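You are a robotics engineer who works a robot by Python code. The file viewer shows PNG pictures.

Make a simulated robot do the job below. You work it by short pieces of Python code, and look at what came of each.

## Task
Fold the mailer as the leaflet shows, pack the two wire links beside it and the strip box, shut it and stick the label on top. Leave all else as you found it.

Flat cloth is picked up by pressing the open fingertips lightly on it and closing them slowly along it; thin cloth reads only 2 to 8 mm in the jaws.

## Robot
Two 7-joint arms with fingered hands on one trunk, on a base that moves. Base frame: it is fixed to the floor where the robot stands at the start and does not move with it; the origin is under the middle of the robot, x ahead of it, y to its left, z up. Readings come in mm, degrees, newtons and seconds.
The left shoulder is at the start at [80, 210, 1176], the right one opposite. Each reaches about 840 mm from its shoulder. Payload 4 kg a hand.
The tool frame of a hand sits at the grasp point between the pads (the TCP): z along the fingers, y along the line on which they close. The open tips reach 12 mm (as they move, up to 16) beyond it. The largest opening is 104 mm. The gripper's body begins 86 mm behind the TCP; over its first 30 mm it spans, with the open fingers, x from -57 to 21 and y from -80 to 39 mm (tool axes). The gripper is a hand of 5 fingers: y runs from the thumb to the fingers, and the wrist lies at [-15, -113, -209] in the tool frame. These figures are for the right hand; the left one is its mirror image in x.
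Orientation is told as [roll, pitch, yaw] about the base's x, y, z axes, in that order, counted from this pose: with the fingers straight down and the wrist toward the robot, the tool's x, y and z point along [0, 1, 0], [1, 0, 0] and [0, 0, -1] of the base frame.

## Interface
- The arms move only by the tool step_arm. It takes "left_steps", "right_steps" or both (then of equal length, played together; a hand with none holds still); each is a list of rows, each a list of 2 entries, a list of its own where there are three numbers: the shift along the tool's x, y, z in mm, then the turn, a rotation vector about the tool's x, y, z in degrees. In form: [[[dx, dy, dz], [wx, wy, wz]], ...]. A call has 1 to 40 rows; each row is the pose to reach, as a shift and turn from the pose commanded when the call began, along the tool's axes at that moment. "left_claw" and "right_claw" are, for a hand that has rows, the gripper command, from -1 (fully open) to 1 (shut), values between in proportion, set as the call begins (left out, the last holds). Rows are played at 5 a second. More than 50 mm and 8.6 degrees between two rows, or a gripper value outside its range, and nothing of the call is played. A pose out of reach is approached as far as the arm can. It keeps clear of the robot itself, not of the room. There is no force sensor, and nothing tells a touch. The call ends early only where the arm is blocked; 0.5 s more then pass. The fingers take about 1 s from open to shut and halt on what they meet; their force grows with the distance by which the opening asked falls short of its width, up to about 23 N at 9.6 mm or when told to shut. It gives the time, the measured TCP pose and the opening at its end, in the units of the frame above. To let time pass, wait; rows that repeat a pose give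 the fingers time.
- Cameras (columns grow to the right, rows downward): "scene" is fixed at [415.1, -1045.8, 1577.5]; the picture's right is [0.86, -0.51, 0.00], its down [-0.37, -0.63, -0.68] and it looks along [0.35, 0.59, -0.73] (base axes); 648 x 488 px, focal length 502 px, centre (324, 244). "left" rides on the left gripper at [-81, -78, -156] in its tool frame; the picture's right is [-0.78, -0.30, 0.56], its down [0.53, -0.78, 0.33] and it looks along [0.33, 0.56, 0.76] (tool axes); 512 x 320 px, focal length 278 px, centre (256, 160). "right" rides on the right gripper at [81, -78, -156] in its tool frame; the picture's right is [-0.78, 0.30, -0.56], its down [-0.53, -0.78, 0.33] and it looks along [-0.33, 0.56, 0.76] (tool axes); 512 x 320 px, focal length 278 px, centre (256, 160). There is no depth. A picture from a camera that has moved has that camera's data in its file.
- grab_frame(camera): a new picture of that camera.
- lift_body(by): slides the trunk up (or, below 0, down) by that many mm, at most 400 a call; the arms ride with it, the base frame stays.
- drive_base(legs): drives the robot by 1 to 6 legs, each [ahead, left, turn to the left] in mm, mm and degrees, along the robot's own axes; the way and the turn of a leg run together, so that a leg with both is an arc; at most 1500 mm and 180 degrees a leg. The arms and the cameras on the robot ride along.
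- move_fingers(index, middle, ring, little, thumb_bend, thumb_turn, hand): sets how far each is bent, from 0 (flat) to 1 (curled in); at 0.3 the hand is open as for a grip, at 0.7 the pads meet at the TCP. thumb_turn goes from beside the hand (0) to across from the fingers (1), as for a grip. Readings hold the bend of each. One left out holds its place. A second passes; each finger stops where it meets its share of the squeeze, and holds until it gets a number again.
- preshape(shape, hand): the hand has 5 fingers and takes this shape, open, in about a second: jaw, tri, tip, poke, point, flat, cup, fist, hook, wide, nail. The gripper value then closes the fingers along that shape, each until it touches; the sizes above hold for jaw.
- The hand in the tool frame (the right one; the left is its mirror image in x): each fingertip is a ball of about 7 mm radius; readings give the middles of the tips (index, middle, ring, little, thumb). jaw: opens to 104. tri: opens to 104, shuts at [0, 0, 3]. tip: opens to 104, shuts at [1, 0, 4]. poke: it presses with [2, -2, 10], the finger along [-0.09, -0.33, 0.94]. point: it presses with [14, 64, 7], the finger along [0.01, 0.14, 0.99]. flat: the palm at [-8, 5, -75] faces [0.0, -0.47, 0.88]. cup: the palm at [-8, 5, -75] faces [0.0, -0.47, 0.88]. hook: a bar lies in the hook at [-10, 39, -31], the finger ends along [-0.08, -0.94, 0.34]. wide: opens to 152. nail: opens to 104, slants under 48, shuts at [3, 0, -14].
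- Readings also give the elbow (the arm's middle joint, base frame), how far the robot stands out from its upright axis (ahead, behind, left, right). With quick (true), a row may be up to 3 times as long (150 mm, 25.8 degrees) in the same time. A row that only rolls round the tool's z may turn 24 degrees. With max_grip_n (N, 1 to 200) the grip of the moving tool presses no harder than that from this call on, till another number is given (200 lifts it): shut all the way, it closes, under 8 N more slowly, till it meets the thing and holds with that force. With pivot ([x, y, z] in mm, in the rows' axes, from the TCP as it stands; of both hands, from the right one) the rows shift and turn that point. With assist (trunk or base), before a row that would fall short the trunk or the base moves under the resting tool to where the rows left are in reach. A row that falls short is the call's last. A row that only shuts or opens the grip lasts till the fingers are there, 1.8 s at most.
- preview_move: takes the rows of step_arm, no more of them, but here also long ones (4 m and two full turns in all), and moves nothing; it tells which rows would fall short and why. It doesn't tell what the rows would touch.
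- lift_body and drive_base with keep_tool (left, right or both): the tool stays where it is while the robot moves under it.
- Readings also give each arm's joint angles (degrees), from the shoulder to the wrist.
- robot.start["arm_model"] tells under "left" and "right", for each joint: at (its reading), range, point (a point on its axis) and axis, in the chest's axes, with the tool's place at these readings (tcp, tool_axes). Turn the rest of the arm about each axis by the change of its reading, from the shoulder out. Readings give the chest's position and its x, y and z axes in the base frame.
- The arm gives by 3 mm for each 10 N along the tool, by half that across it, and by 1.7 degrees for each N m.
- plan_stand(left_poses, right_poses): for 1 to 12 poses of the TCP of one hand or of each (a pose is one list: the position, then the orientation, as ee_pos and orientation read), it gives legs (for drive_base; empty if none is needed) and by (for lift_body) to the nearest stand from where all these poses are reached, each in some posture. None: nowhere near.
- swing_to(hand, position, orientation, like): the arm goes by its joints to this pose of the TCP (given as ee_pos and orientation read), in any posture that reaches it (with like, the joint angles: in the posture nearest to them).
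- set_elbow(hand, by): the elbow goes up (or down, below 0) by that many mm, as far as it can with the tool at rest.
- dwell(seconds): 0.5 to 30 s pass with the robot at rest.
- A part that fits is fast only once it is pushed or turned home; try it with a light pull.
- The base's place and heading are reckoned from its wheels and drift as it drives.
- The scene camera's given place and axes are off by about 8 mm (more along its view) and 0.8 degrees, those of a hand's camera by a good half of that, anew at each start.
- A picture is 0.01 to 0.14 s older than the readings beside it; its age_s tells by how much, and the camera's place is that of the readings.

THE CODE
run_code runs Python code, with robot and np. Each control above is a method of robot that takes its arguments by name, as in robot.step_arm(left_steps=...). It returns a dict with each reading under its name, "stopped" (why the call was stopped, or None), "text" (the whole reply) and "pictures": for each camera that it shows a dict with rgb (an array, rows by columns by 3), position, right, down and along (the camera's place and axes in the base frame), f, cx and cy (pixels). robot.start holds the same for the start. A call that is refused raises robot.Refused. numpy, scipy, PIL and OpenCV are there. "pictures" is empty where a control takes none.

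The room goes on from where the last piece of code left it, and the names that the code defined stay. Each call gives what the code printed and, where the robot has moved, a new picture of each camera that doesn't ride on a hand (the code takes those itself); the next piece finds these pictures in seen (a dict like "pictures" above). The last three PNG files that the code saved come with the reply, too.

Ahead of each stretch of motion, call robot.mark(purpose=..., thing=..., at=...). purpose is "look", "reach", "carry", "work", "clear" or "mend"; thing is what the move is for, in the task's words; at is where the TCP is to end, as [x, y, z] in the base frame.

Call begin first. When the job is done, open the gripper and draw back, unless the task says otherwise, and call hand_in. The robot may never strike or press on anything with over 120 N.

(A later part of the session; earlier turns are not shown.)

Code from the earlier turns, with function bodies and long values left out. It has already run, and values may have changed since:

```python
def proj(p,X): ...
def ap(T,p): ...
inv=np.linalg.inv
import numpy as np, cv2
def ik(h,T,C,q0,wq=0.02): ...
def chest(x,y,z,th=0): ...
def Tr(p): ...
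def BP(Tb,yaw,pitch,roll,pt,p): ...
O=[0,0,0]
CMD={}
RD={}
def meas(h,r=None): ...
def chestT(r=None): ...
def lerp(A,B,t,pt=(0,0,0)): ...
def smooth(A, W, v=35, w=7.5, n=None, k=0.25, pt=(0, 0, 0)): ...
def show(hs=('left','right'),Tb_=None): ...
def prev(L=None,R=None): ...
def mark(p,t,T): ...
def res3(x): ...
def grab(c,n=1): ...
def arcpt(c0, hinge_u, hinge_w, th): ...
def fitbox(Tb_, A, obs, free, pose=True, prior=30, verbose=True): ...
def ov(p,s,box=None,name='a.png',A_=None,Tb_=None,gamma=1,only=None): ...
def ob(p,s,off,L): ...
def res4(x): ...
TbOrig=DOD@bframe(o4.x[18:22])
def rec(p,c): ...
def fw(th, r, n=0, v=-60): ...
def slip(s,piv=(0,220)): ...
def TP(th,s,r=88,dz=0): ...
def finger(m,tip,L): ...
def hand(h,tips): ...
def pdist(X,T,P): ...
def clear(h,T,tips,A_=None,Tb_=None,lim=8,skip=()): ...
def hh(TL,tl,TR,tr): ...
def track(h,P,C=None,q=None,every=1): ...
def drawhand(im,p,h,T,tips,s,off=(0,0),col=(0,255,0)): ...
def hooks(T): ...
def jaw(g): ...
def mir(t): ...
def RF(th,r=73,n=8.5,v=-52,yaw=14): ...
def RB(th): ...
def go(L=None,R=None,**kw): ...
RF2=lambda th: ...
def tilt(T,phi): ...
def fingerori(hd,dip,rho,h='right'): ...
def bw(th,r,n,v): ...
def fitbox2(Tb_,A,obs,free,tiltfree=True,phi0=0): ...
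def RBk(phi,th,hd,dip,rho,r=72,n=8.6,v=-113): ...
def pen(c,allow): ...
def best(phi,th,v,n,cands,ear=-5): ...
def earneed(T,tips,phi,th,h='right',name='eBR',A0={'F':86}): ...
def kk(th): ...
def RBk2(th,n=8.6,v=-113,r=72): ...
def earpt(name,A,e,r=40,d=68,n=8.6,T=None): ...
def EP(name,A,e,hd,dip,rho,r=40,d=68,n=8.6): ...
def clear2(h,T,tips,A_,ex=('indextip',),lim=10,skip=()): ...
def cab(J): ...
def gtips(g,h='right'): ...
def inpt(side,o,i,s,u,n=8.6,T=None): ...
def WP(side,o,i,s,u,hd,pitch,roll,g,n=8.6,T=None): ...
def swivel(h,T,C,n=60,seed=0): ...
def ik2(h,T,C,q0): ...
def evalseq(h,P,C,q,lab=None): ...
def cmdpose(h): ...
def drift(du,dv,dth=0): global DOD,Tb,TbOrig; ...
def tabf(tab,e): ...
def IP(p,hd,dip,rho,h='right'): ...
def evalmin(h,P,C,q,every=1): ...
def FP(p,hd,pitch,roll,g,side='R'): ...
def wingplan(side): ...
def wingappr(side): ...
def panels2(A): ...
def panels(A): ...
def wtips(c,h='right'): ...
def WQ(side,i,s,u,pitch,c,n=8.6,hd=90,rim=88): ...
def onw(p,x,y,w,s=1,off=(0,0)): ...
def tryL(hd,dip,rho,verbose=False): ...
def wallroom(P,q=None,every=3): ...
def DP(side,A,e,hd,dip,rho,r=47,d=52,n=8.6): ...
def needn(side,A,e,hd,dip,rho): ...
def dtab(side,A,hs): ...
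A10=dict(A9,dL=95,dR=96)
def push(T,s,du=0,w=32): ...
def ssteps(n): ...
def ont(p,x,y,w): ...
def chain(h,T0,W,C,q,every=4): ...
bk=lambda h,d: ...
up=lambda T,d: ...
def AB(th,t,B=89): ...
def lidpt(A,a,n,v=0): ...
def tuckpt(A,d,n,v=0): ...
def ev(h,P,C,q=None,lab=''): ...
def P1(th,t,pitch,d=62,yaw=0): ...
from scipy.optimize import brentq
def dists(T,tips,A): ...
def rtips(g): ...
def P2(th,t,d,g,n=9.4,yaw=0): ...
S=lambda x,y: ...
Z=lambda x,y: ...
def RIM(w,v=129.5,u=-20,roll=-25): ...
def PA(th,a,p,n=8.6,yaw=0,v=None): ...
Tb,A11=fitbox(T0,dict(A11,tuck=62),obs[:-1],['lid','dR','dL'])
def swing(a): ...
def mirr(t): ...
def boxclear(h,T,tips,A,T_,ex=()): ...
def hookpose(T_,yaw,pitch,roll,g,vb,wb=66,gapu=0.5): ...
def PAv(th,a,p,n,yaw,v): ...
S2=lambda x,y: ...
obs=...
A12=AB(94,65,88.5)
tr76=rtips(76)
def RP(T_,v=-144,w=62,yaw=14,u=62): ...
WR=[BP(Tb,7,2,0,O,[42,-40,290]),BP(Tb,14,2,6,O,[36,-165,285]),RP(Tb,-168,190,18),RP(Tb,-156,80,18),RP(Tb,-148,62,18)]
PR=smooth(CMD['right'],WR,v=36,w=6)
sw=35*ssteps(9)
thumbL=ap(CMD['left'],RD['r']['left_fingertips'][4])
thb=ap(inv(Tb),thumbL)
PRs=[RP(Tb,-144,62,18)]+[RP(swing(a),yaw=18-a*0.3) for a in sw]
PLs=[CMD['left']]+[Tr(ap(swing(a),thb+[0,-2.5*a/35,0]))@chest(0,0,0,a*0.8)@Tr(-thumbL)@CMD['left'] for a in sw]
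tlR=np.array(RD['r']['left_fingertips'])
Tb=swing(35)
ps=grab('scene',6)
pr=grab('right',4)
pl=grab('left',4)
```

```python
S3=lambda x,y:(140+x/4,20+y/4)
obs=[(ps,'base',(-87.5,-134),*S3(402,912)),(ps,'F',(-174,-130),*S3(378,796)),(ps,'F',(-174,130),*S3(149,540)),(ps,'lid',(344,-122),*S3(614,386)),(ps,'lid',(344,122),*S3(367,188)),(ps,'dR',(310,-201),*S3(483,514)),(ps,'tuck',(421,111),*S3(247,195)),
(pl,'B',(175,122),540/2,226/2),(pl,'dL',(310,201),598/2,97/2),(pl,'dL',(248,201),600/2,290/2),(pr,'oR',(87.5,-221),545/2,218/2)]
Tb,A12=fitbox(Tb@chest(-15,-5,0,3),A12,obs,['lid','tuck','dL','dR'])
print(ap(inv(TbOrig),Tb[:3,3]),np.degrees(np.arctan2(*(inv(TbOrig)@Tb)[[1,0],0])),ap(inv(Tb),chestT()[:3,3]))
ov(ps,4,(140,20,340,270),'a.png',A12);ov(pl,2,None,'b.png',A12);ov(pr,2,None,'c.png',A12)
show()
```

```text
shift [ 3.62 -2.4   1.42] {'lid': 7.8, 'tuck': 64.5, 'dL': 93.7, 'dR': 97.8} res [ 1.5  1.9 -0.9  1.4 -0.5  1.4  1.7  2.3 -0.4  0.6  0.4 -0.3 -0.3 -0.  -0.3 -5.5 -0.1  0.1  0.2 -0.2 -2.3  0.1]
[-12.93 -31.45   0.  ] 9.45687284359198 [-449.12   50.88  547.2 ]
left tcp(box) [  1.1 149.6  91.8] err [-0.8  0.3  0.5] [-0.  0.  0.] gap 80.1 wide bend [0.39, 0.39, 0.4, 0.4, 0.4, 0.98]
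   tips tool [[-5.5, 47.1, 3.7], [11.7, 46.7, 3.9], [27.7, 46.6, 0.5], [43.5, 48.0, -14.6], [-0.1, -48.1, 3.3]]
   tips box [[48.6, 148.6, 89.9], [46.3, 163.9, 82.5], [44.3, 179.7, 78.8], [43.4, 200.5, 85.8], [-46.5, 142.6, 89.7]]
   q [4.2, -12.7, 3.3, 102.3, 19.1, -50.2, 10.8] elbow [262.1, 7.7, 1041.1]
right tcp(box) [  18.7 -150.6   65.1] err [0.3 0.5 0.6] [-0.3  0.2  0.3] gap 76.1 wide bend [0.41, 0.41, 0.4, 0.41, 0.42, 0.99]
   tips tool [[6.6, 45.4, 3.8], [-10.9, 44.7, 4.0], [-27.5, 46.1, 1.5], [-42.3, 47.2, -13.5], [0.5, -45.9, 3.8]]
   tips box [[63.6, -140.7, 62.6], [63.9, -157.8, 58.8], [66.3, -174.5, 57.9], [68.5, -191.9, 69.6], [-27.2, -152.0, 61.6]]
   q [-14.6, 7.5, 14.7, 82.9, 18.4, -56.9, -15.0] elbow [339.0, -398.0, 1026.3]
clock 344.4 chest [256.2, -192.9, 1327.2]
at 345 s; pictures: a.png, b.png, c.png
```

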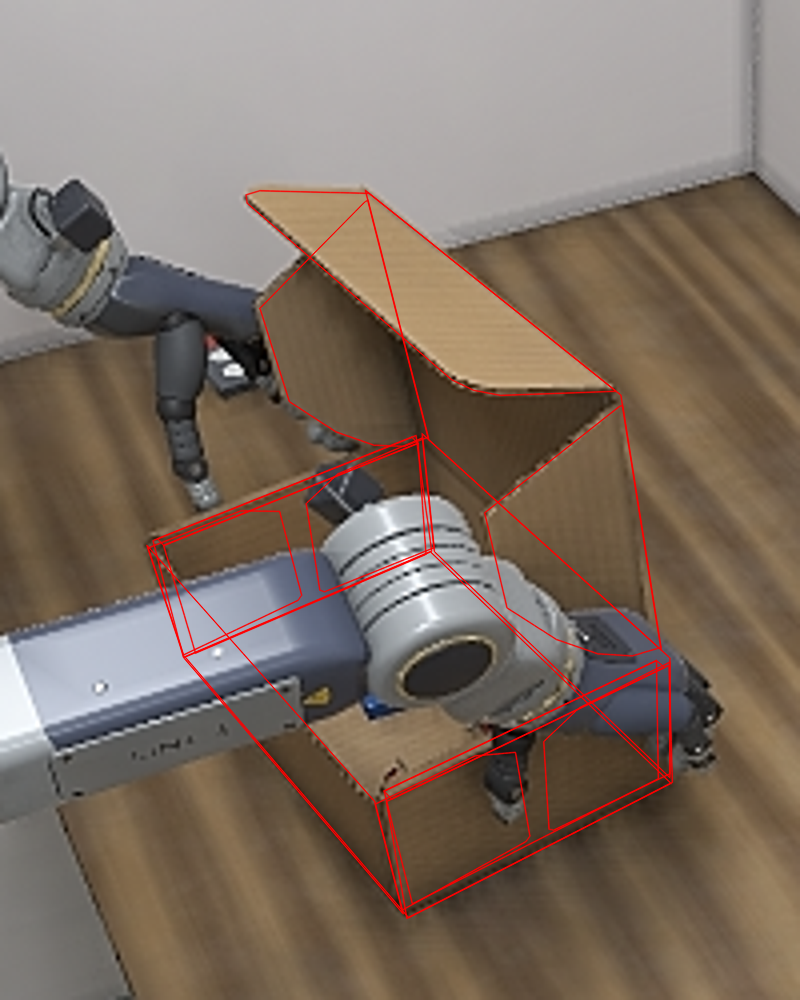

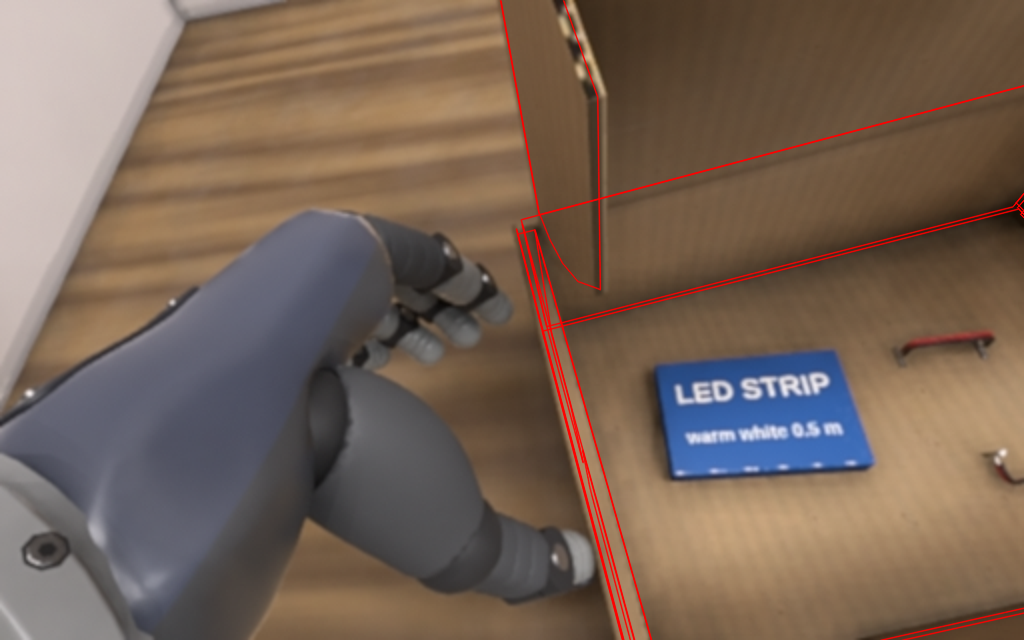

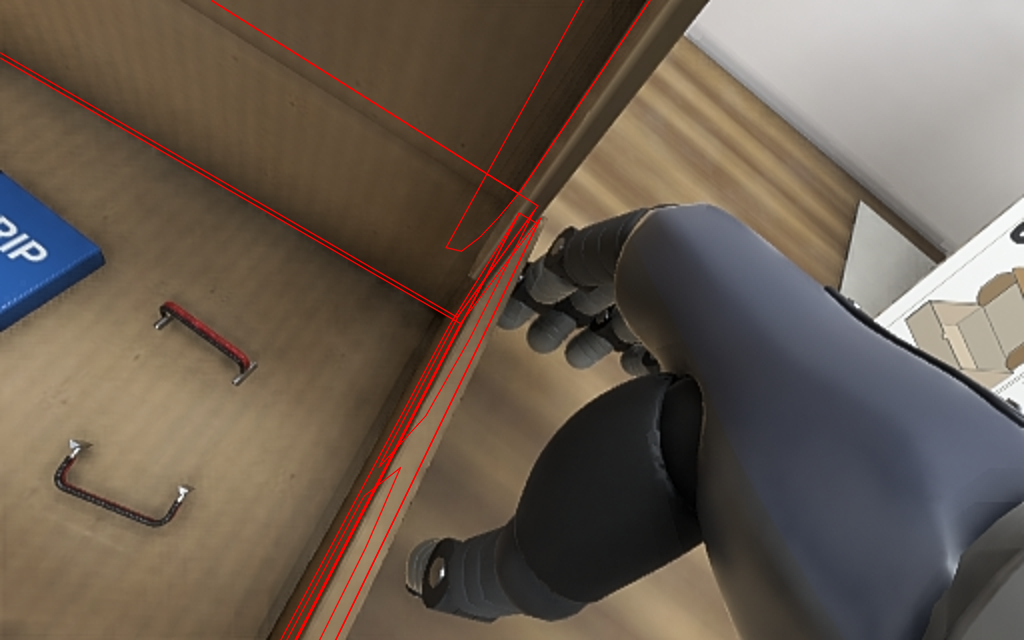

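```python
A12.update(dR=92,dL=95,B=90,lid=6.3,tuck=64.5);A10.update(dR=92,dL=95)
tlR=np.array(RD['r']['left_fingertips'])
def HK(u,v,w,yaw=-50,roll=-30,pitch=0): return BP(Tb,yaw,pitch,roll,tlR[0],[u,v,w])
HKf=HK(95.5,84,74)
print(ap(inv(Tb)@HKf,tlR).round(0),clear('left',HKf,tlR.tolist(),A12,lim=20))
WL=[HK(72,165,88,-14,-26),HK(114,145,78,-34,-28),HK(113,98,74,-49),HK(101,85,74)]
PL=smooth(CMD['left'],WL,v=24,w=5.5,pt=tlR[0])
VC=62
def P3(th,t,d,p,n=9.4):
    try: Tc,pc,a=P2(th,t,d,76)
    except Exception: pc=-90
    p=max(p,pc);return BP(Tb,0,p,0,tr76[4],tuckpt(AB(th,t,89.5),d,n,VC))
K3=[(96,64.5,68,4),(102,69,67,5),(109,74,66,6),(116,79.5,65,7),(123,85.5,64,8),(130,92,62,9),(136,97.5,60,10),(142,102,58.5,10),(147,104.5,57,10)]
PC=[P3(*k) for k in K3]
St=BP(Tb,0,4,0,tr76[4],tuckpt(AB(96,64.5,89.5),68,26,VC))
WR=[RP(Tb,-160,90,10),RP(Tb,-170,230,8,70),BP(Tb,4,6,4,O,[60,-150,330]),BP(Tb,0,4,0,O,[70,VC-40,336]),St]
PR=smooth(CMD['right'],WR,v=40,w=6)
print(len(PL),len(PR))
for i in range(max(len(PL),len(PR))):
    a=PL[min(i,len(PL)-1)];b=PR[min(i,len(PR)-1)]
    print(i,ap(inv(Tb)@a,tlR[0]).round(0),clear('left',a,tlR.tolist(),A12,lim=12,skip=('eBL','eFL','iL')),'|',ap(inv(Tb),b[:3,3]).round(0),clear('right',b,tr76,A12,lim=14,skip=('eBR','iR')),hh(a,tlR.tolist(),b,tr76)[0])
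for k,T in zip(K3,PC):
    print(k,ap(inv(Tb),T[:3,3]).round(0),{k_:v for k_,v in dists(T,tr76,AB(*k[:2],89.5)).items() if v[0]<14},hh(HKf,tlR.tolist(),T,tr76))
evalmin('left',PL+[HKf],chestT(),np.array(RD['r']['left_joint angles']),4)
evalmin('right',PR+PC,chestT(),np.array(RD['r']['right_joint angles']),3)
prev(PL+[HKf],PR+PC)
```

```text
[[ 96.  84.  74.]
 [107.  94.  65.]
 [118. 104.  60.]
 [136. 116.  65.]
 [ 38. 160.  72.]] {'B': ('indextip', -1.0), 'lid': ('index', 4.0), 'dL': ('index', 14.0), 'oL': ('thumbtip', 17.7)}
11 13
0 [ 55. 153.  89.] {'oL': ('indextip', 11.0), 'rL': ('indextip', 11.0)} | [  19. -168.   91.] {} 240
1 [ 61. 157.  89.] {} | [  21. -176.  128.] {} 267
2 [ 68. 160.  88.] {} | [  23. -179.  165.] {} 291
3 [ 76. 160.  87.] {} | [  26. -179.  203.] {} 312
4 [ 85. 158.  85.] {} | [  32. -176.  240.] {} 328
5 [ 96. 154.  82.] {} | [  41. -168.  275.] {} 335
6 [105. 147.  80.] {} | [  52. -151.  306.] {} 330
7 [111. 137.  78.] {} | [  60. -120.  325.] {} 309
8 [114. 122.  76.] {} | [ 64. -84. 332.] {} 278
9 [112. 105.  75.] {} | [ 66. -46. 334.] {} 234
10 [101.  85.  74.] {'B': ('indextip', 4.5), 'lid': ('index', 9.2)} | [ 68.  -8. 333.] {} 183
11 [101.  85.  74.] {'B': ('indextip', 4.5), 'lid': ('index', 9.2)} | [ 67.  29. 329.] {} 146
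12 [101.  85.  74.] {'B': ('indextip', 4.5), 'lid': ('index', 9.2)} | [ 62.  62. 313.] {} 110
(96, 64.5, 68, 4) [ 56.  62. 297.] {'tuck_t': (0.0, 'thumbtip')} (105, 'cam', 'thumbtip')
(102, 69, 67, 5) [ 35.  62. 283.] {'tuck_t': (-0.0, 'thumbtip')} (106, 'cam', 'thumbtip')
(109, 74, 66, 6) [ 13.  62. 265.] {'tuck_t': (-0.0, 'thumbtip')} (98, 'cam', 'index')
(116, 79.5, 65, 7) [ -5.  62. 243.] {'tuck_t': (0.0, 'thumbtip')} (94, 'cam', 'index')
(123, 85.5, 64, 8) [-19.  62. 220.] {'lid_f': (10.3, 'indextip'), 'tuck_t': (-0.0, 'thumbtip')} (93, 'cam', 'index')
(130, 92, 62, 9) [-27.  62. 196.] {'lid_f': (6.5, 'indextip'), 'tuck_t': (-0.0, 'thumbtip')} (95, 'cam', 'index')
(136, 97.5, 60, 10) [-31.  62. 177.] {'lid_f': (3.7, 'indextip'), 'tuck_t': (-0.0, 'thumbtip')} (99, 'cam', 'index')
(142, 102, 58.5, 10) [-34.  62. 158.] {'lid_f': (-0.0, 'indextip'), 'tuck_t': (-0.0, 'thumbtip')} (97, 'index', 'indextip')
(147, 104.5, 57, 10) [-36.  62. 147.] {'lid_f': (-0.0, 'indextip'), 'tuck_t': (0.0, 'thumbtip')} (97, 'index', 'indextip')
   0 e 0 [  5.  -9.   7.  99.  26. -54.  -0.] elb [ 279.    9. 1034.] wr [ 576.   50. 1055.] room 195
   4 e 0 [ 11.   8.  13.  82.  40. -73. -32.] elb [ 368.   11. 1027.] wr [ 648.  119. 1046.] room 121
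   8 e 0 [ 14.  27.  10.  56.  41. -83. -50.] elb [ 463.   30. 1050.] wr [ 747.  129. 1033.] room 106
   11 e 0 [ 11.  29.   8.  52.  42. -85. -54.] elb [ 474.   26. 1055.] wr [ 765.   98. 1028.] room 135
   0 e 0 [-11.  11.  16.  84.  23. -65. -24.] elb [ 356. -397. 1029.] wr [ 649. -446. 1073.] room 179
   3 e 0 [ -9.  19.  16.  97.  19. -85. -19.] elb [ 401. -394. 1038.] wr [ 657. -455. 1184.] room 202
   6 e 0 [-13.  31.  11. 104.   7. -95.  -8.] elb [ 456. -379. 1060.] wr [ 656. -400. 1283.] room 249
   9 e 0 [-27.  38.   2.  99.  -9. -96.  10.] elb [ 475. -340. 1079.] wr [ 652. -273. 1312.] room 296
   12 e 0 [-39.  41.  -4.  88. -18. -93.  26.] elb [ 471. -302. 1089.] wr [ 637. -156. 1294.] room 320
   15 e 0 [-41.  28.  -7.  97. -22. -89.  32.] elb [ 420. -332. 1054.] wr [ 582. -162. 1241.] room 267
   18 e 0 [-44.  14. -10.  99. -29. -78.  41.] elb [ 362. -376. 1031.] wr [ 532. -167. 1165.] room 200
   21 e 0 [-45.   6. -11.  95. -37. -66.  52.] elb [ 331. -402. 1027.] wr [ 507. -170. 1101.] room 166
left every row is in reach
left fingertips at the last pose, as now bent (base frame): [[793.0, -103.0, 854.0], [804.0, -93.0, 846.0], [815.0, -81.0, 841.0], [830.0, -67.0, 846.0], [729.0, -33.0, 852.0]]
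right every row is in reach
right fingertips at the last pose, as now bent (base frame): [[709.0, -128.0, 934.0], [711.0, -145.0, 934.0], [713.0, -160.0, 937.0], [712.0, -176.0, 952.0], [622.0, -143.0, 913.0]]
at 345 s; pictures: scene
```

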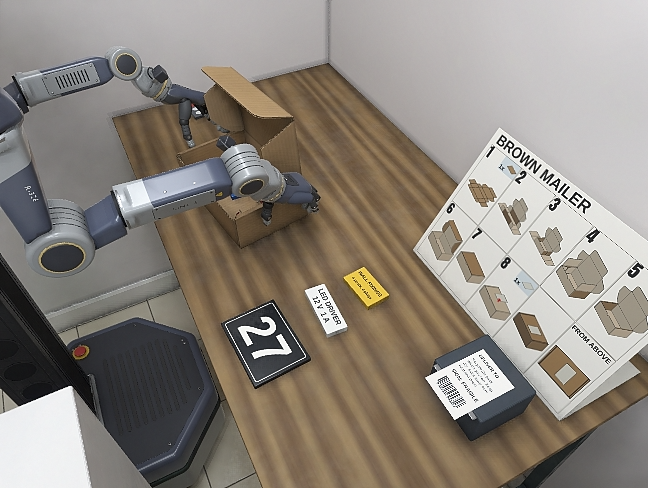

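```python
qL=np.array(RD['r']['left_joint angles'])
for T in PL+[HKf]: qL,e,JL=ik('left',T,chestT(),qL)
def segd(X,a,b):
    t=np.clip((X-a)@(b-a)/((b-a)@(b-a)),0,1);return np.linalg.norm(X-a-t[:,None]*(b-a),axis=1)
print(ap(inv(Tb),JL[[1,3,5]]).round(0))
def P3(th,t,d,p,n=9.4,yaw=0):
    try: Tc,pc,a=P2(th,t,d,76,yaw=yaw)
    except Exception: pc=-90
    p=max(p,pc);return BP(Tb,yaw,p,0,tr76[4],tuckpt(AB(th,t,89.5),d,n,VC))
C_,R_,N_=hand('right',tr76)
for VC,yaw in((62,0),(50,0),(55,8),(55,14)):
    ds=[]
    for k in K3+[(157,104,52,10)]:
        X=ap(P3(*k,yaw=yaw),C_);ds.append(round(min((segd(X,JL[3],JL[5])-R_-45).min(),(np.linalg.norm(X-JL[3],axis=1)-R_-72).min(),(segd(X,JL[1],JL[3])-R_-55).min())))
    print(VC,yaw,ds)
```

```text
[[-337.  246.  547.]
 [-209.  245.  275.]
 [  87.  287.  248.]]
62 0 [161, 145, 117, 93, 71, 49, 34, 23, 11, 2]
50 0 [170, 150, 123, 100, 78, 58, 43, 33, 22, 14]
55 8 [166, 143, 117, 95, 75, 57, 44, 34, 26, 24]
55 14 [156, 141, 117, 96, 78, 60, 50, 41, 36, 37]
at 345 s; pictures: none, as the robot has not moved
```

```python
VC=52;YW=12
PC=[P3(*k,yaw=YW) for k in K3]
St=BP(Tb,YW,4,0,tr76[4],tuckpt(AB(96,64.5,89.5),68,24,VC))
WR=[RP(Tb,-162,90,12),RP(Tb,-176,230,12,70),BP(Tb,12,6,4,O,[60,-150,332]),BP(Tb,12,4,0,O,[68,VC-30,336]),St]
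PR=smooth(CMD['right'],WR,v=40,w=6)
WL=[HK(72,165,88,-14,-26),HK(114,145,78,-34,-28),HK(113,96,74,-49),HK(100,82,74)]
PL=smooth(CMD['left'],WL,v=24,w=5.5,pt=tlR[0],n=len(PR))
for a,b in zip(PL,PR):
    c1=clear('left',a,tlR.tolist(),A12,lim=9,skip=('eBL','eFL','iL'));c2=clear('right',b,tr76,A12,lim=12,skip=('eBR','iR'))
    if c1 or c2: print(c1,c2)
prev(PL,PR+PC)
mark('reach','mailer: tuck flap and lid',St)
go(PL,PR)
show()
ps=grab('scene',6);pr=grab('right',4);pl=grab('left',4)
ov(ps,4,(140,20,340,270),'a.png',A12);ov(pl,2,None,'b.png',A12);ov(pr,2,None,'c.png',A12)
```

```text
{'B': ('indextip', 3.5), 'lid': ('index', 8.2)} {}
left every row is in reach
left fingertips at the last pose, as now bent (base frame): [[798.0, -105.0, 854.0], [808.0, -94.0, 846.0], [820.0, -82.0, 841.0], [835.0, -68.0, 846.0], [734.0, -34.0, 852.0]]
right every row is in reach
right fingertips at the last pose, as now bent (base frame): [[704.0, -120.0, 936.0], [710.0, -136.0, 936.0], [715.0, -151.0, 939.0], [717.0, -166.0, 954.0], [623.0, -153.0, 912.0]]
left tcp(box) [ 74.1 123.9  75.6] err [-0.7  1.6  1.1] [-0.1  0.  -0.3] gap 80.1 wide bend [0.39, 0.39, 0.4, 0.4, 0.4, 0.98]
   tips tool [[-5.5, 47.1, 3.7], [11.7, 46.7, 3.9], [27.7, 46.6, 0.5], [43.5, 48.0, -14.6], [-0.1, -48.1, 3.3]]
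   tips box [[99.1, 83.5, 75.2], [110.3, 93.2, 66.4], [122.1, 103.2, 61.4], [139.4, 115.7, 66.5], [42.0, 159.8, 72.7]]
   q [9.6, 29.2, 10.6, 52.5, 41.3, -85.4, -54.1] elbow [476.4, 18.9, 1056.6]
right tcp(box) [ 60.7  64.3 309.8] err [ 0.8  2.7 -1.1] [-0.1  0.1  0.3] gap 74.7 wide bend [0.41, 0.41, 0.4, 0.41, 0.42, 0.99]
   tips tool [[6.6, 45.4, 3.8], [-10.9, 44.7, 4.0], [-27.5, 46.1, 1.5], [-42.3, 47.2, -13.5], [0.5, -45.9, 3.8]]
   tips box [[103.8, 80.5, 309.1], [106.9, 63.2, 308.9], [111.6, 47.3, 311.5], [114.9, 32.8, 326.6], [16.2, 55.0, 302.9]]
   q [-36.3, 39.8, -3.6, 90.4, -9.5, -90.6, 14.4] elbow [472.8, -312.3, 1085.9]
clock 347.6 chest [258.0, -193.1, 1326.6]
at 348 s; pictures: scene, a.png, b.png, c.png
```

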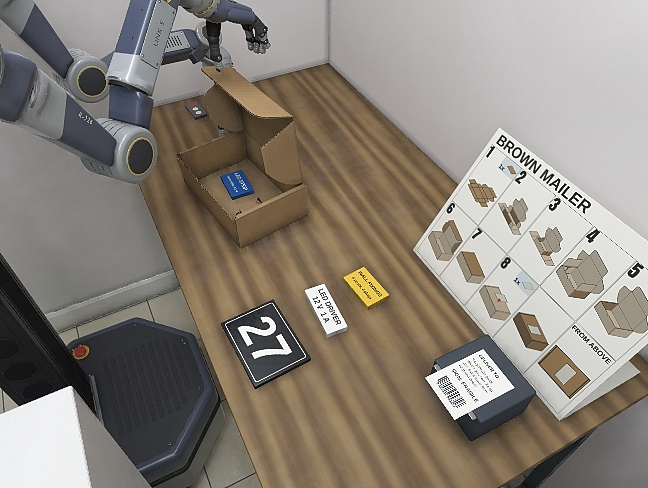

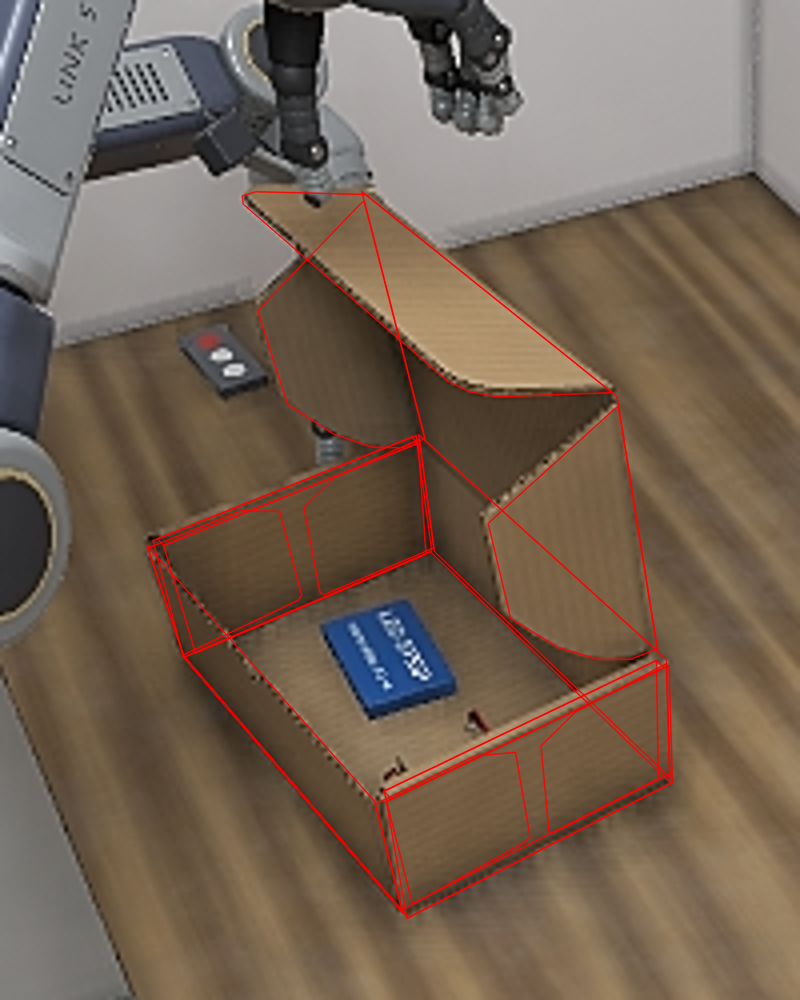

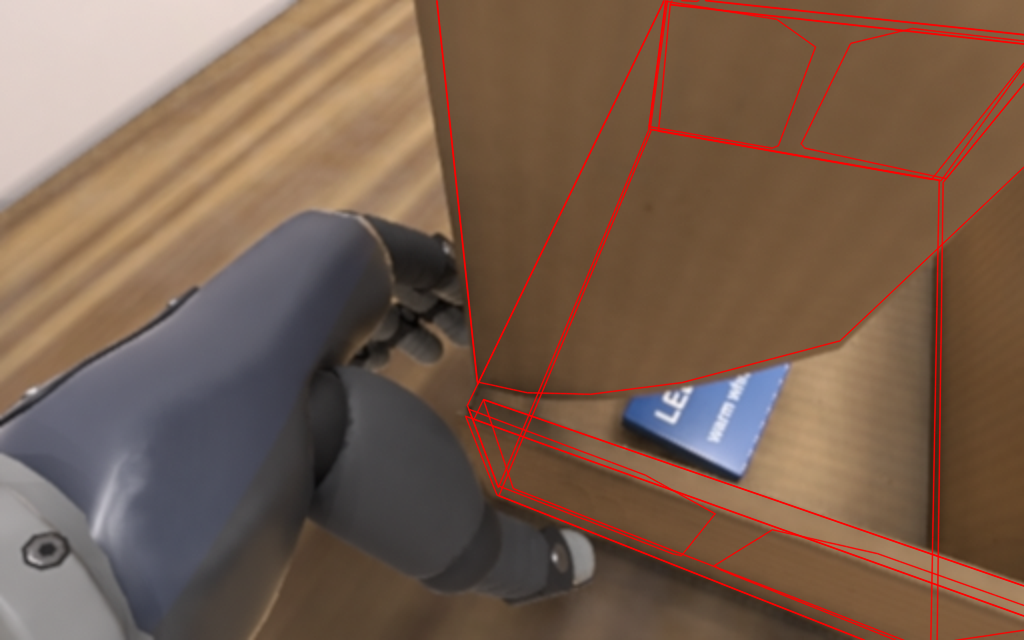

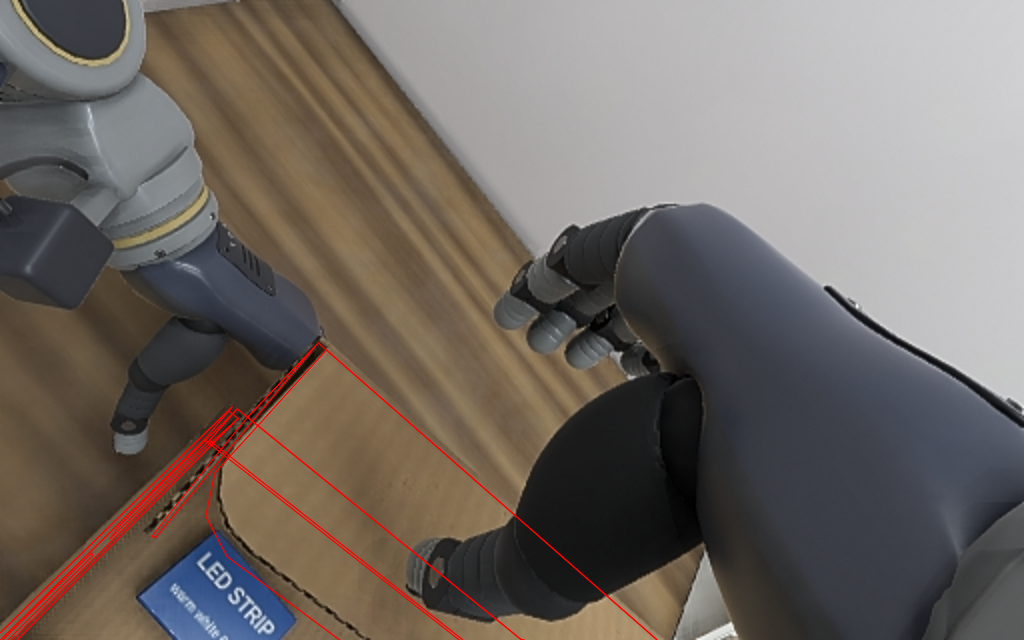

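```python
HKf=HK(96.8,82,74)
mark('work','mailer: lid',PC[-1])
go([HKf],[lerp(CMD['right'],PC[0],0.6)]+PC[:6])
show()
ps=grab('scene',6);pr=grab('right',4);pl=grab('left',4)
Ax=AB(130,92,89.5)
ov(ps,4,(140,20,340,270),'a.png',Ax);ov(pl,2,None,'b.png',Ax);ov(pr,2,None,'c.png',Ax)
```

```text
left tcp(box) [ 70.1 122.3  74.4] err [-1.5 -0.  -0.1] [-0.2 -0.1 -0.2] gap 80.1 wide bend [0.39, 0.39, 0.4, 0.4, 0.4, 0.98]
   tips tool [[-5.5, 47.1, 3.7], [11.7, 46.7, 3.9], [27.7, 46.6, 0.5], [43.5, 48.0, -14.6], [-0.1, -48.1, 3.3]]
   tips box [[95.2, 81.9, 74.1], [106.3, 91.7, 65.3], [118.2, 101.7, 60.3], [135.4, 114.2, 65.5], [38.0, 158.1, 71.4]]
   q [9.5, 28.5, 10.6, 53.2, 41.4, -85.5, -54.0] elbow [469.3, 17.6, 1053.6]
right tcp(box) [-29.4  62.6 199. ] err [-1.4  1.2  2.5] [0.2 0.1 0.4] gap 76.2 wide bend [0.4, 0.41, 0.4, 0.41, 0.4, 0.99]
   tips tool [[6.4, 46.3, 3.3], [-10.9, 44.7, 4.0], [-27.5, 46.1, 1.5], [-42.3, 47.2, -13.5], [0.8, -47.3, 3.1]]
   tips box [[14.4, 78.7, 202.9], [16.6, 61.5, 201.9], [21.2, 45.5, 204.6], [23.1, 30.7, 219.5], [-74.8, 53.5, 188.6]]
   q [-40.4, 11.1, -8.1, 102.8, -18.2, -72.2, 26.0] elbow [354.8, -384.8, 1028.4]
clock 349.5 chest [257.5, -194.3, 1327.0]
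at 349 s; pictures: scene, a.png, b.png, c.png
```

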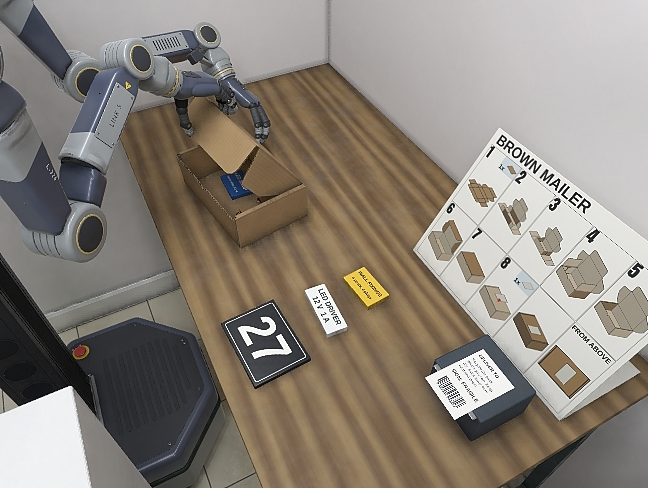

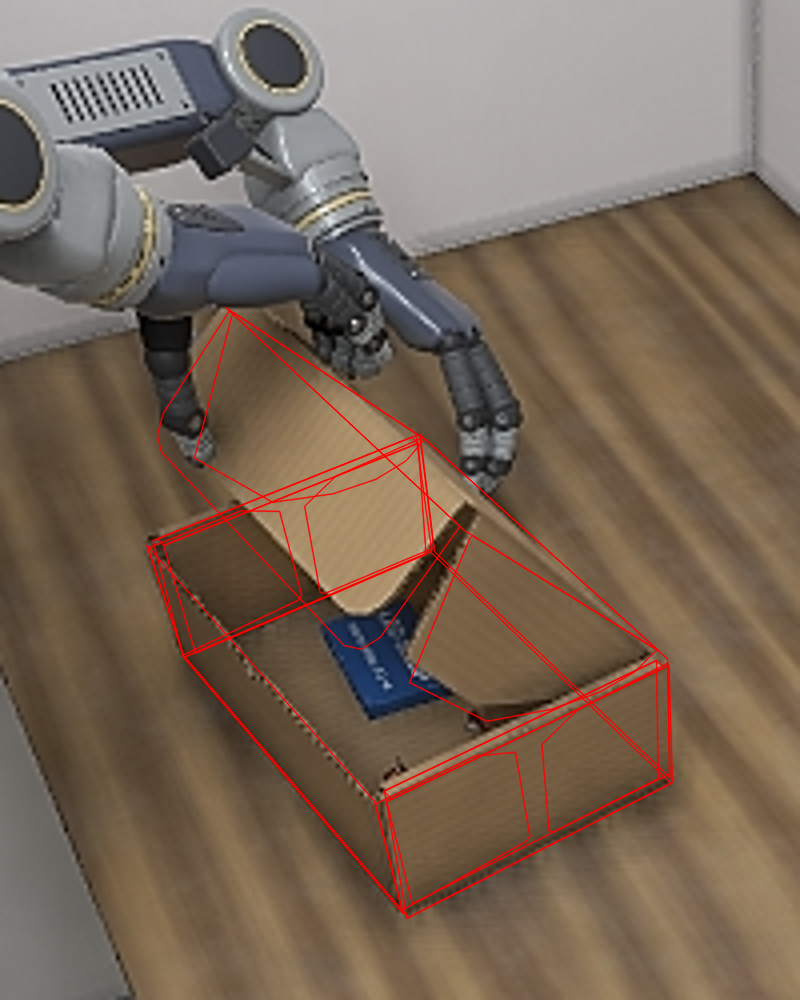

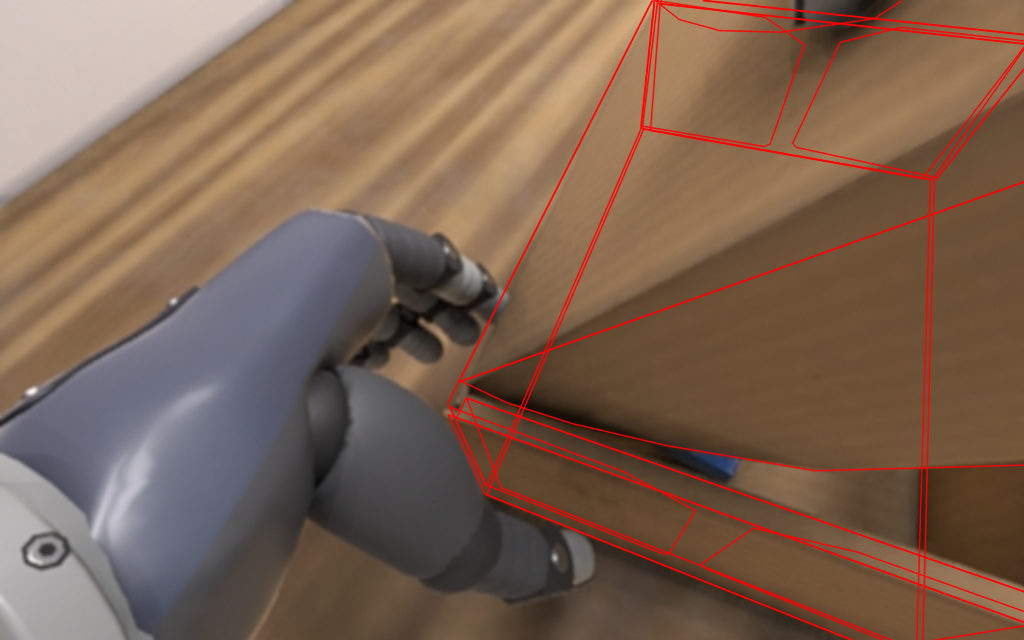

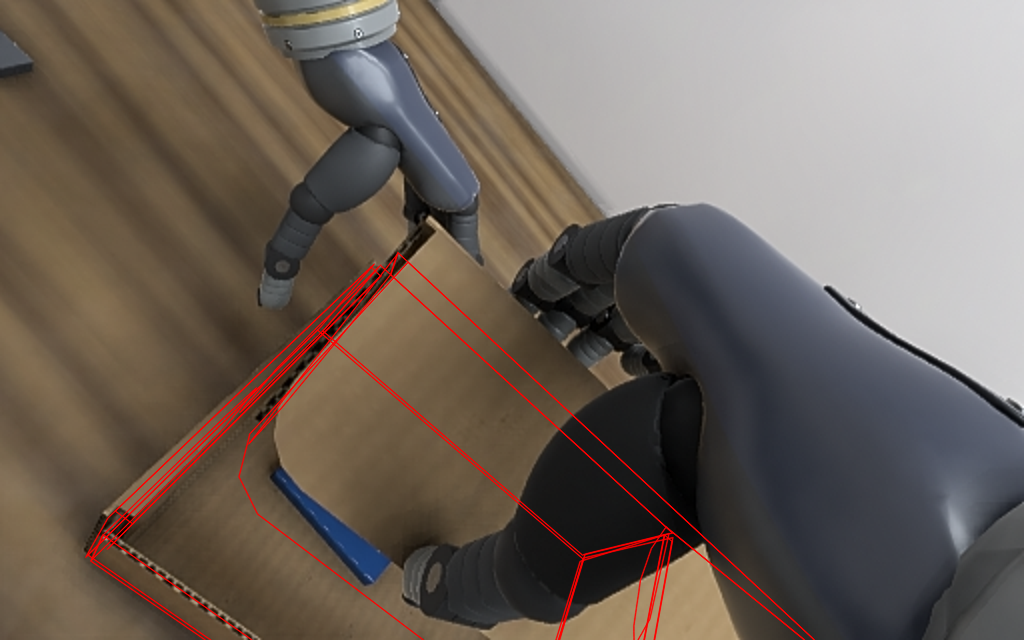

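```python
obs=[(ps,'lid',(344,-122),*S3(472,499)),(ps,'lid',(344,122),*S3(238,302)),(ps,'dR',(310,-201),*S3(408,655)),(ps,'tuck',(421,-111),*S3(358,616)),(pr,'lid',(344,122),428/2,215/2),(pr,'tuck',(426,100),283/2,470/2),(pr,'dL',(310,201),258/2,415/2)]
_,A13=fitbox(Tb,dict(AB(125,99,89.5)),obs,['lid','tuck'],pose=False)
tipsR=RD['r']['right_fingertips'];X=ap(meas('right'),tipsR)
for k,o in(('tuck',344),('lid',344)):
    Q=ap(inv(Tb@panels(A13)[k][0]),X);print(k,(Q-[o,0,0]).round(1).tolist())
print(tuckpt(A13,82,0),lidpt(A13,0,0))
ov(ps,6,(165,70,315,200),'a.png',A13,only=['lid','tuck','dR','F']);ov(pr,3,(100,80,400,320),'c.png',A13,only=['lid','tuck','dL'])
```

```text
shift [0. 0. 0.] {'lid': 35.7, 'tuck': 88.2} res [ 2.7  2.1  0.9 -3.8  1.8  1.3  1.5  0.4  1.3  1.8  2.   9.2  6.   3.4]
tuck [[-4.8, 78.7, 34.8], [-6.2, 61.5, 36.9], [-11.4, 45.5, 37.2], [-21.3, 30.7, 25.8], [77.5, 53.5, -2.4]]
lid [[-34.9, 78.7, -3.7], [-37.1, 61.5, -5.0], [-37.5, 45.5, -10.2], [-26.5, 30.7, -20.5], [4.8, 53.5, 77.3]]
[-77.24   0.   184.08] [ -8.84   0.   229.31]
at 349 s; pictures: a.png, c.png
```

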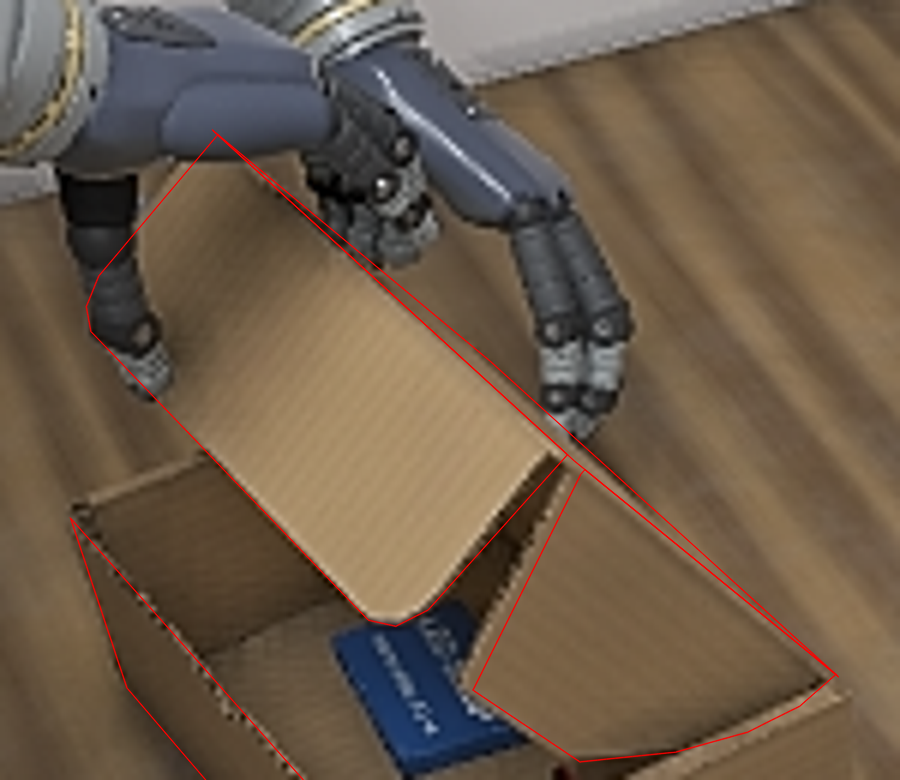

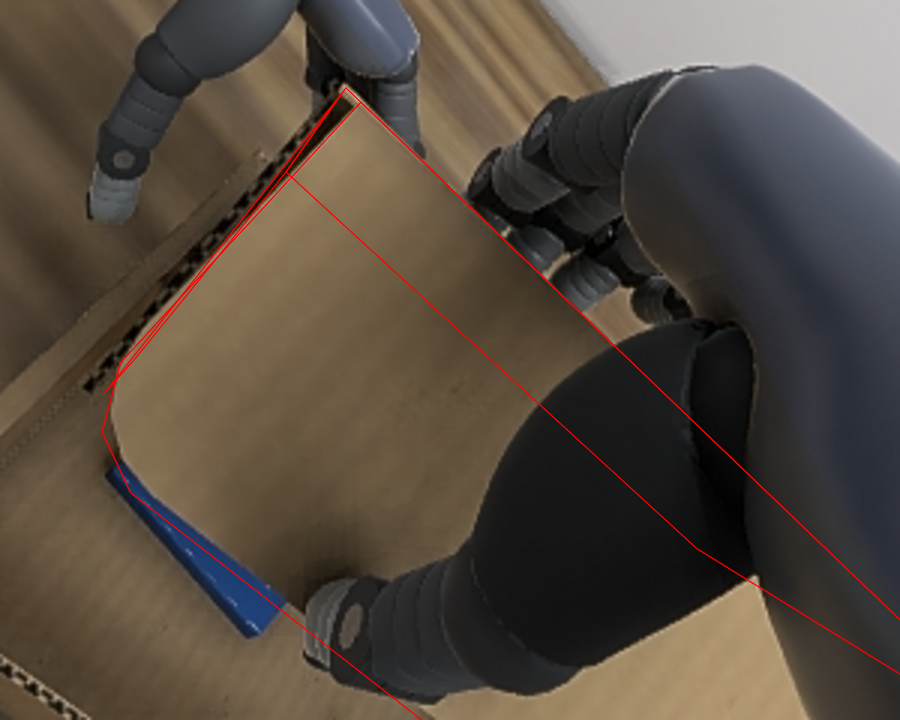

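```python
def onv(p,x,y,v):
    o=ap(inv(Tb),p['position']);q=onw(p,x,y,100.);d=q-o;return o+d*(v-o[1])/d[1]
for v in(120,122):
    Ls=np.array([onv(pl,x/2,y/2,v) for x,y in((470,381),(700,256),(900,152),(1020,93))]);print(Ls[:,[0,2]].round(1).tolist(),np.degrees(np.arctan2(*(Ls[-1]-Ls[0])[[2,0]])))
o=ap(inv(Tb),pr['position']);print('cam',o.round(1))
def ray2(x,y):
    d=onw(pr,x,y,100.)-o;return np.array([d[0],d[2]])/np.hypot(d[0],d[2])
dc=ray2(100+500/3,80+230/3);dt=ray2(100+200/3,80+535/3);dt2=ray2(100+430/3,80+712/3)
print('crease ray',[(o[[0,2]]+dc*s).round(1).tolist() for s in(150,160,170,180)])
print('tip ray',[(o[[0,2]]+dt*s).round(1).tolist() for s in(150,160,170,180)],dt,dt2)
print(ap(inv(Tb)@meas('right'),tipsR).round(1))
print('rim/front wall',onw(pr,108/2,537/2,89.5),onw(pr,245/2,632/2,89.5),onw(pl,449/2,411/2,89.5))
ov(pl,3,(200,0,512,240),'a.png',None,gamma=0.8)
```

```text
[[85.6, 90.6], [26.1, 176.6], [6.9, 203.6], [-0.4, 213.0]] 125.05426906337321
[[83.8, 95.4], [26.1, 178.9], [7.4, 205.1], [0.4, 214.2]] 125.05426906337318
cam [-136.1  116.4  340.2]
crease ray [[-22.5, 242.3], [-14.9, 235.7], [-7.4, 229.2], [0.2, 222.7]]
tip ray [[-81.9, 200.4], [-78.3, 191.0], [-74.7, 181.7], [-71.1, 172.4]] [ 0.36 -0.93] [ 0.36 -0.93]
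[[ 14.4  78.7 202.9]
 [ 16.6  61.5 201.9]
 [ 21.2  45.5 204.6]
 [ 23.1  30.7 219.5]
 [-74.8  53.5 188.6]]
rim/front wall [-92.  128.3  89.5] [-91.6  68.4  89.5] [ 87.8 131.8  89.5]
at 349 s; pictures: a.png
```

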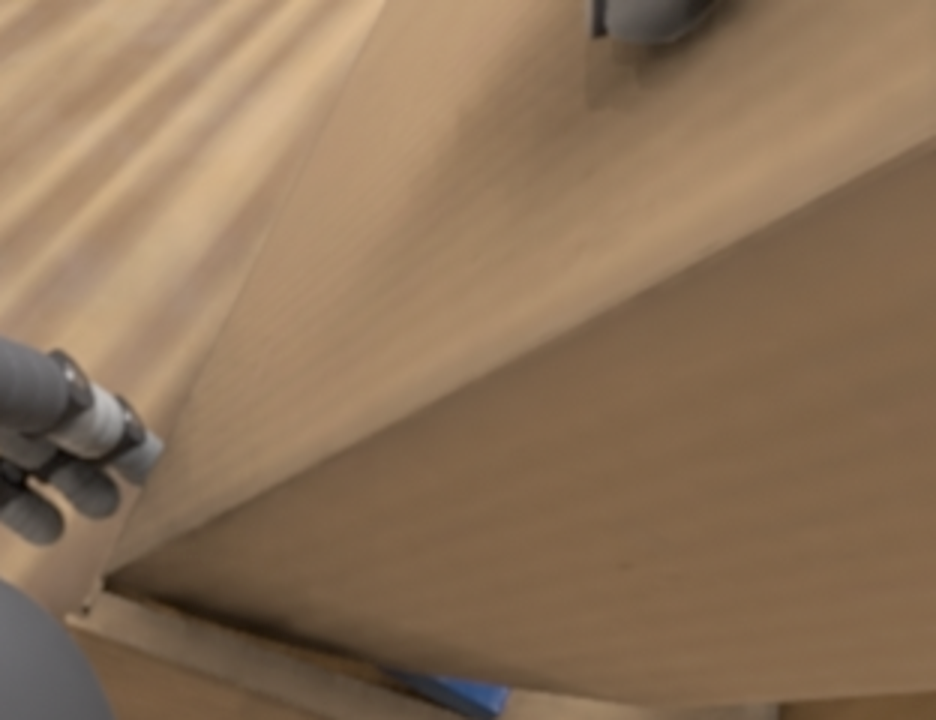

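```python
BB=92.3
def P2(th,t,d,g,n=9.4,yaw=0,nf=0):
    tips=np.array(tipsR).tolist();A=AB(th,t,BB);pt=tuckpt(A,d,n,VC);Tl=Tb@panels(A)['lid'][0]
    C,Rr,N=hand('right',tips);m=np.array([any(k in n_ for k in('index','middle','ring','little')) for n_ in N])
    def f(p):
        Q=ap(inv(Tl)@BP(Tb,yaw,p,0,tips[4],pt),C[m]);sd=np.where(Q[:,0]<=344,-Q[:,2],np.hypot(Q[:,0]-344,Q[:,2]))-1.4-Rr[m];return sd.min()+nf
    ps_=np.arange(70,-60,-3.);v=[f(p) for p in ps_];i=next(i for i,x in enumerate(v) if x<0)
    p=brentq(f,ps_[i],ps_[i-1]);T=BP(Tb,yaw,p,0,tips[4],pt)
    return T,p,344-ap(inv(Tl)@T,tips[1])[0]
T,p,a=P2(125,95,75,76,n=7.4,yaw=YW,nf=1.5);print('now',ap(inv(Tb),T[:3,3]).round(1),p,ap(inv(Tb),CMD['right'][:3,3]).round(1))
K4=[(129,97,71),(134,100,66),(139,103,62),(144,105.5,59),(148,106.5,57)]
PD=[]
for k in K4:
    T,p,a=P2(*k,76,n=7.4,yaw=YW,nf=1.5);PD.append(T);print(k,ap(inv(Tb),T[:3,3]).round(1),round(p,1),round(a),{k_:v for k_,v in dists(T,tipsR,AB(*k[:2],BB)).items() if v[0]<14},tuckpt(AB(*k[:2],BB),82,0).round(0))
prev(None,PD)
go(None,PD)
show()
ps=grab('scene',6);pr=grab('right',4);pl=grab('left',4)
Ax=AB(148,106.5,BB)
ov(ps,6,(165,90,325,255),'a.png',Ax,only=['lid','tuck','dR','F']);ov(pl,2,None,'b.png',Ax,only=['lid','tuck','dL','F','rL']);ov(pr,2,None,'c.png',Ax,only=['lid','tuck','dL','F','rL'])
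```

```text
now [-29.7  60.8 198.8] 10.459119723310911 [-28.1  61.4 196.5]
(129, 97, 71) [-31.3  60.8 187.1] 9.0 48 {'lid_f': (-1.5, 'indextip'), 'tuck_t': (-2.0, 'thumbtip')} [-79.   0. 164.]
(134, 100, 66) [-32.3  60.9 173.5] 8.1 59 {'lid_f': (-1.5, 'indextip'), 'tuck_t': (-2.0, 'thumbtip')} [-81.   0. 147.]
(139, 103, 62) [-33.4  60.8 161.1] 8.7 67 {'lid_f': (-1.5, 'indextip'), 'tuck_t': (-2.0, 'thumbtip')} [-82.   0. 130.]
(144, 105.5, 59) [-34.9  60.8 149.6] 10.5 73 {'lid_f': (-1.5, 'indextip'), 'tuck_t': (-2.0, 'thumbtip')} [-81.   0. 114.]
(148, 106.5, 57) [-36.7  60.7 141.2] 12.6 76 {'lid_f': (-1.5, 'indextip'), 'tuck_t': (-2.0, 'thumbtip')} [-81.   0. 102.]
right every row is in reach
right fingertips at the last pose, as now bent (base frame): [[706.0, -120.0, 928.0], [711.0, -136.0, 927.0], [716.0, -151.0, 930.0], [719.0, -166.0, 945.0], [621.0, -154.0, 908.0]]
left tcp(box) [ 70.4 122.4  74.6] err [-1.2  0.   0.1] [-0.1 -0.1 -0.1] gap 80.1 wide bend [0.39, 0.39, 0.4, 0.4, 0.4, 0.98]
   tips tool [[-5.2, 46.8, 3.5], [11.7, 46.7, 3.9], [27.7, 46.6, 0.5], [43.5, 48.0, -14.6], [-0.1, -48.1, 3.3]]
   tips box [[95.7, 82.5, 74.3], [106.7, 91.8, 65.5], [118.6, 101.9, 60.4], [135.7, 114.4, 65.6], [38.2, 158.1, 71.7]]
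   q [9.5, 28.7, 10.7, 53.1, 41.4, -85.5, -53.9] elbow [472.8, 19.4, 1055.1]
right tcp(box) [-38.3  61.5 142.7] err [-1.6  0.8  1.5] [ 0.5 -0.   0.6] gap 74.9 wide bend [0.41, 0.42, 0.45, 0.44, 0.41, 0.99]
   tips tool [[5.8, 45.1, 4.1], [-9.7, 42.7, 3.9], [-27.1, 40.1, 1.2], [-41.8, 41.9, -12.8], [-1.0, -46.6, 3.3]]
   tips box [[4.3, 76.9, 148.7], [5.3, 61.2, 148.2], [6.0, 43.6, 150.1], [8.0, 28.8, 164.0], [-81.8, 50.9, 129.2]]
   q [-40.7, 2.6, -9.0, 98.3, -24.1, -57.0, 32.9] elbow [319.0, -416.4, 1025.0]
clock 351.0 chest [257.1, -194.1, 1327.0]
at 351 s; pictures: scene, a.png, b.png, c.png
```

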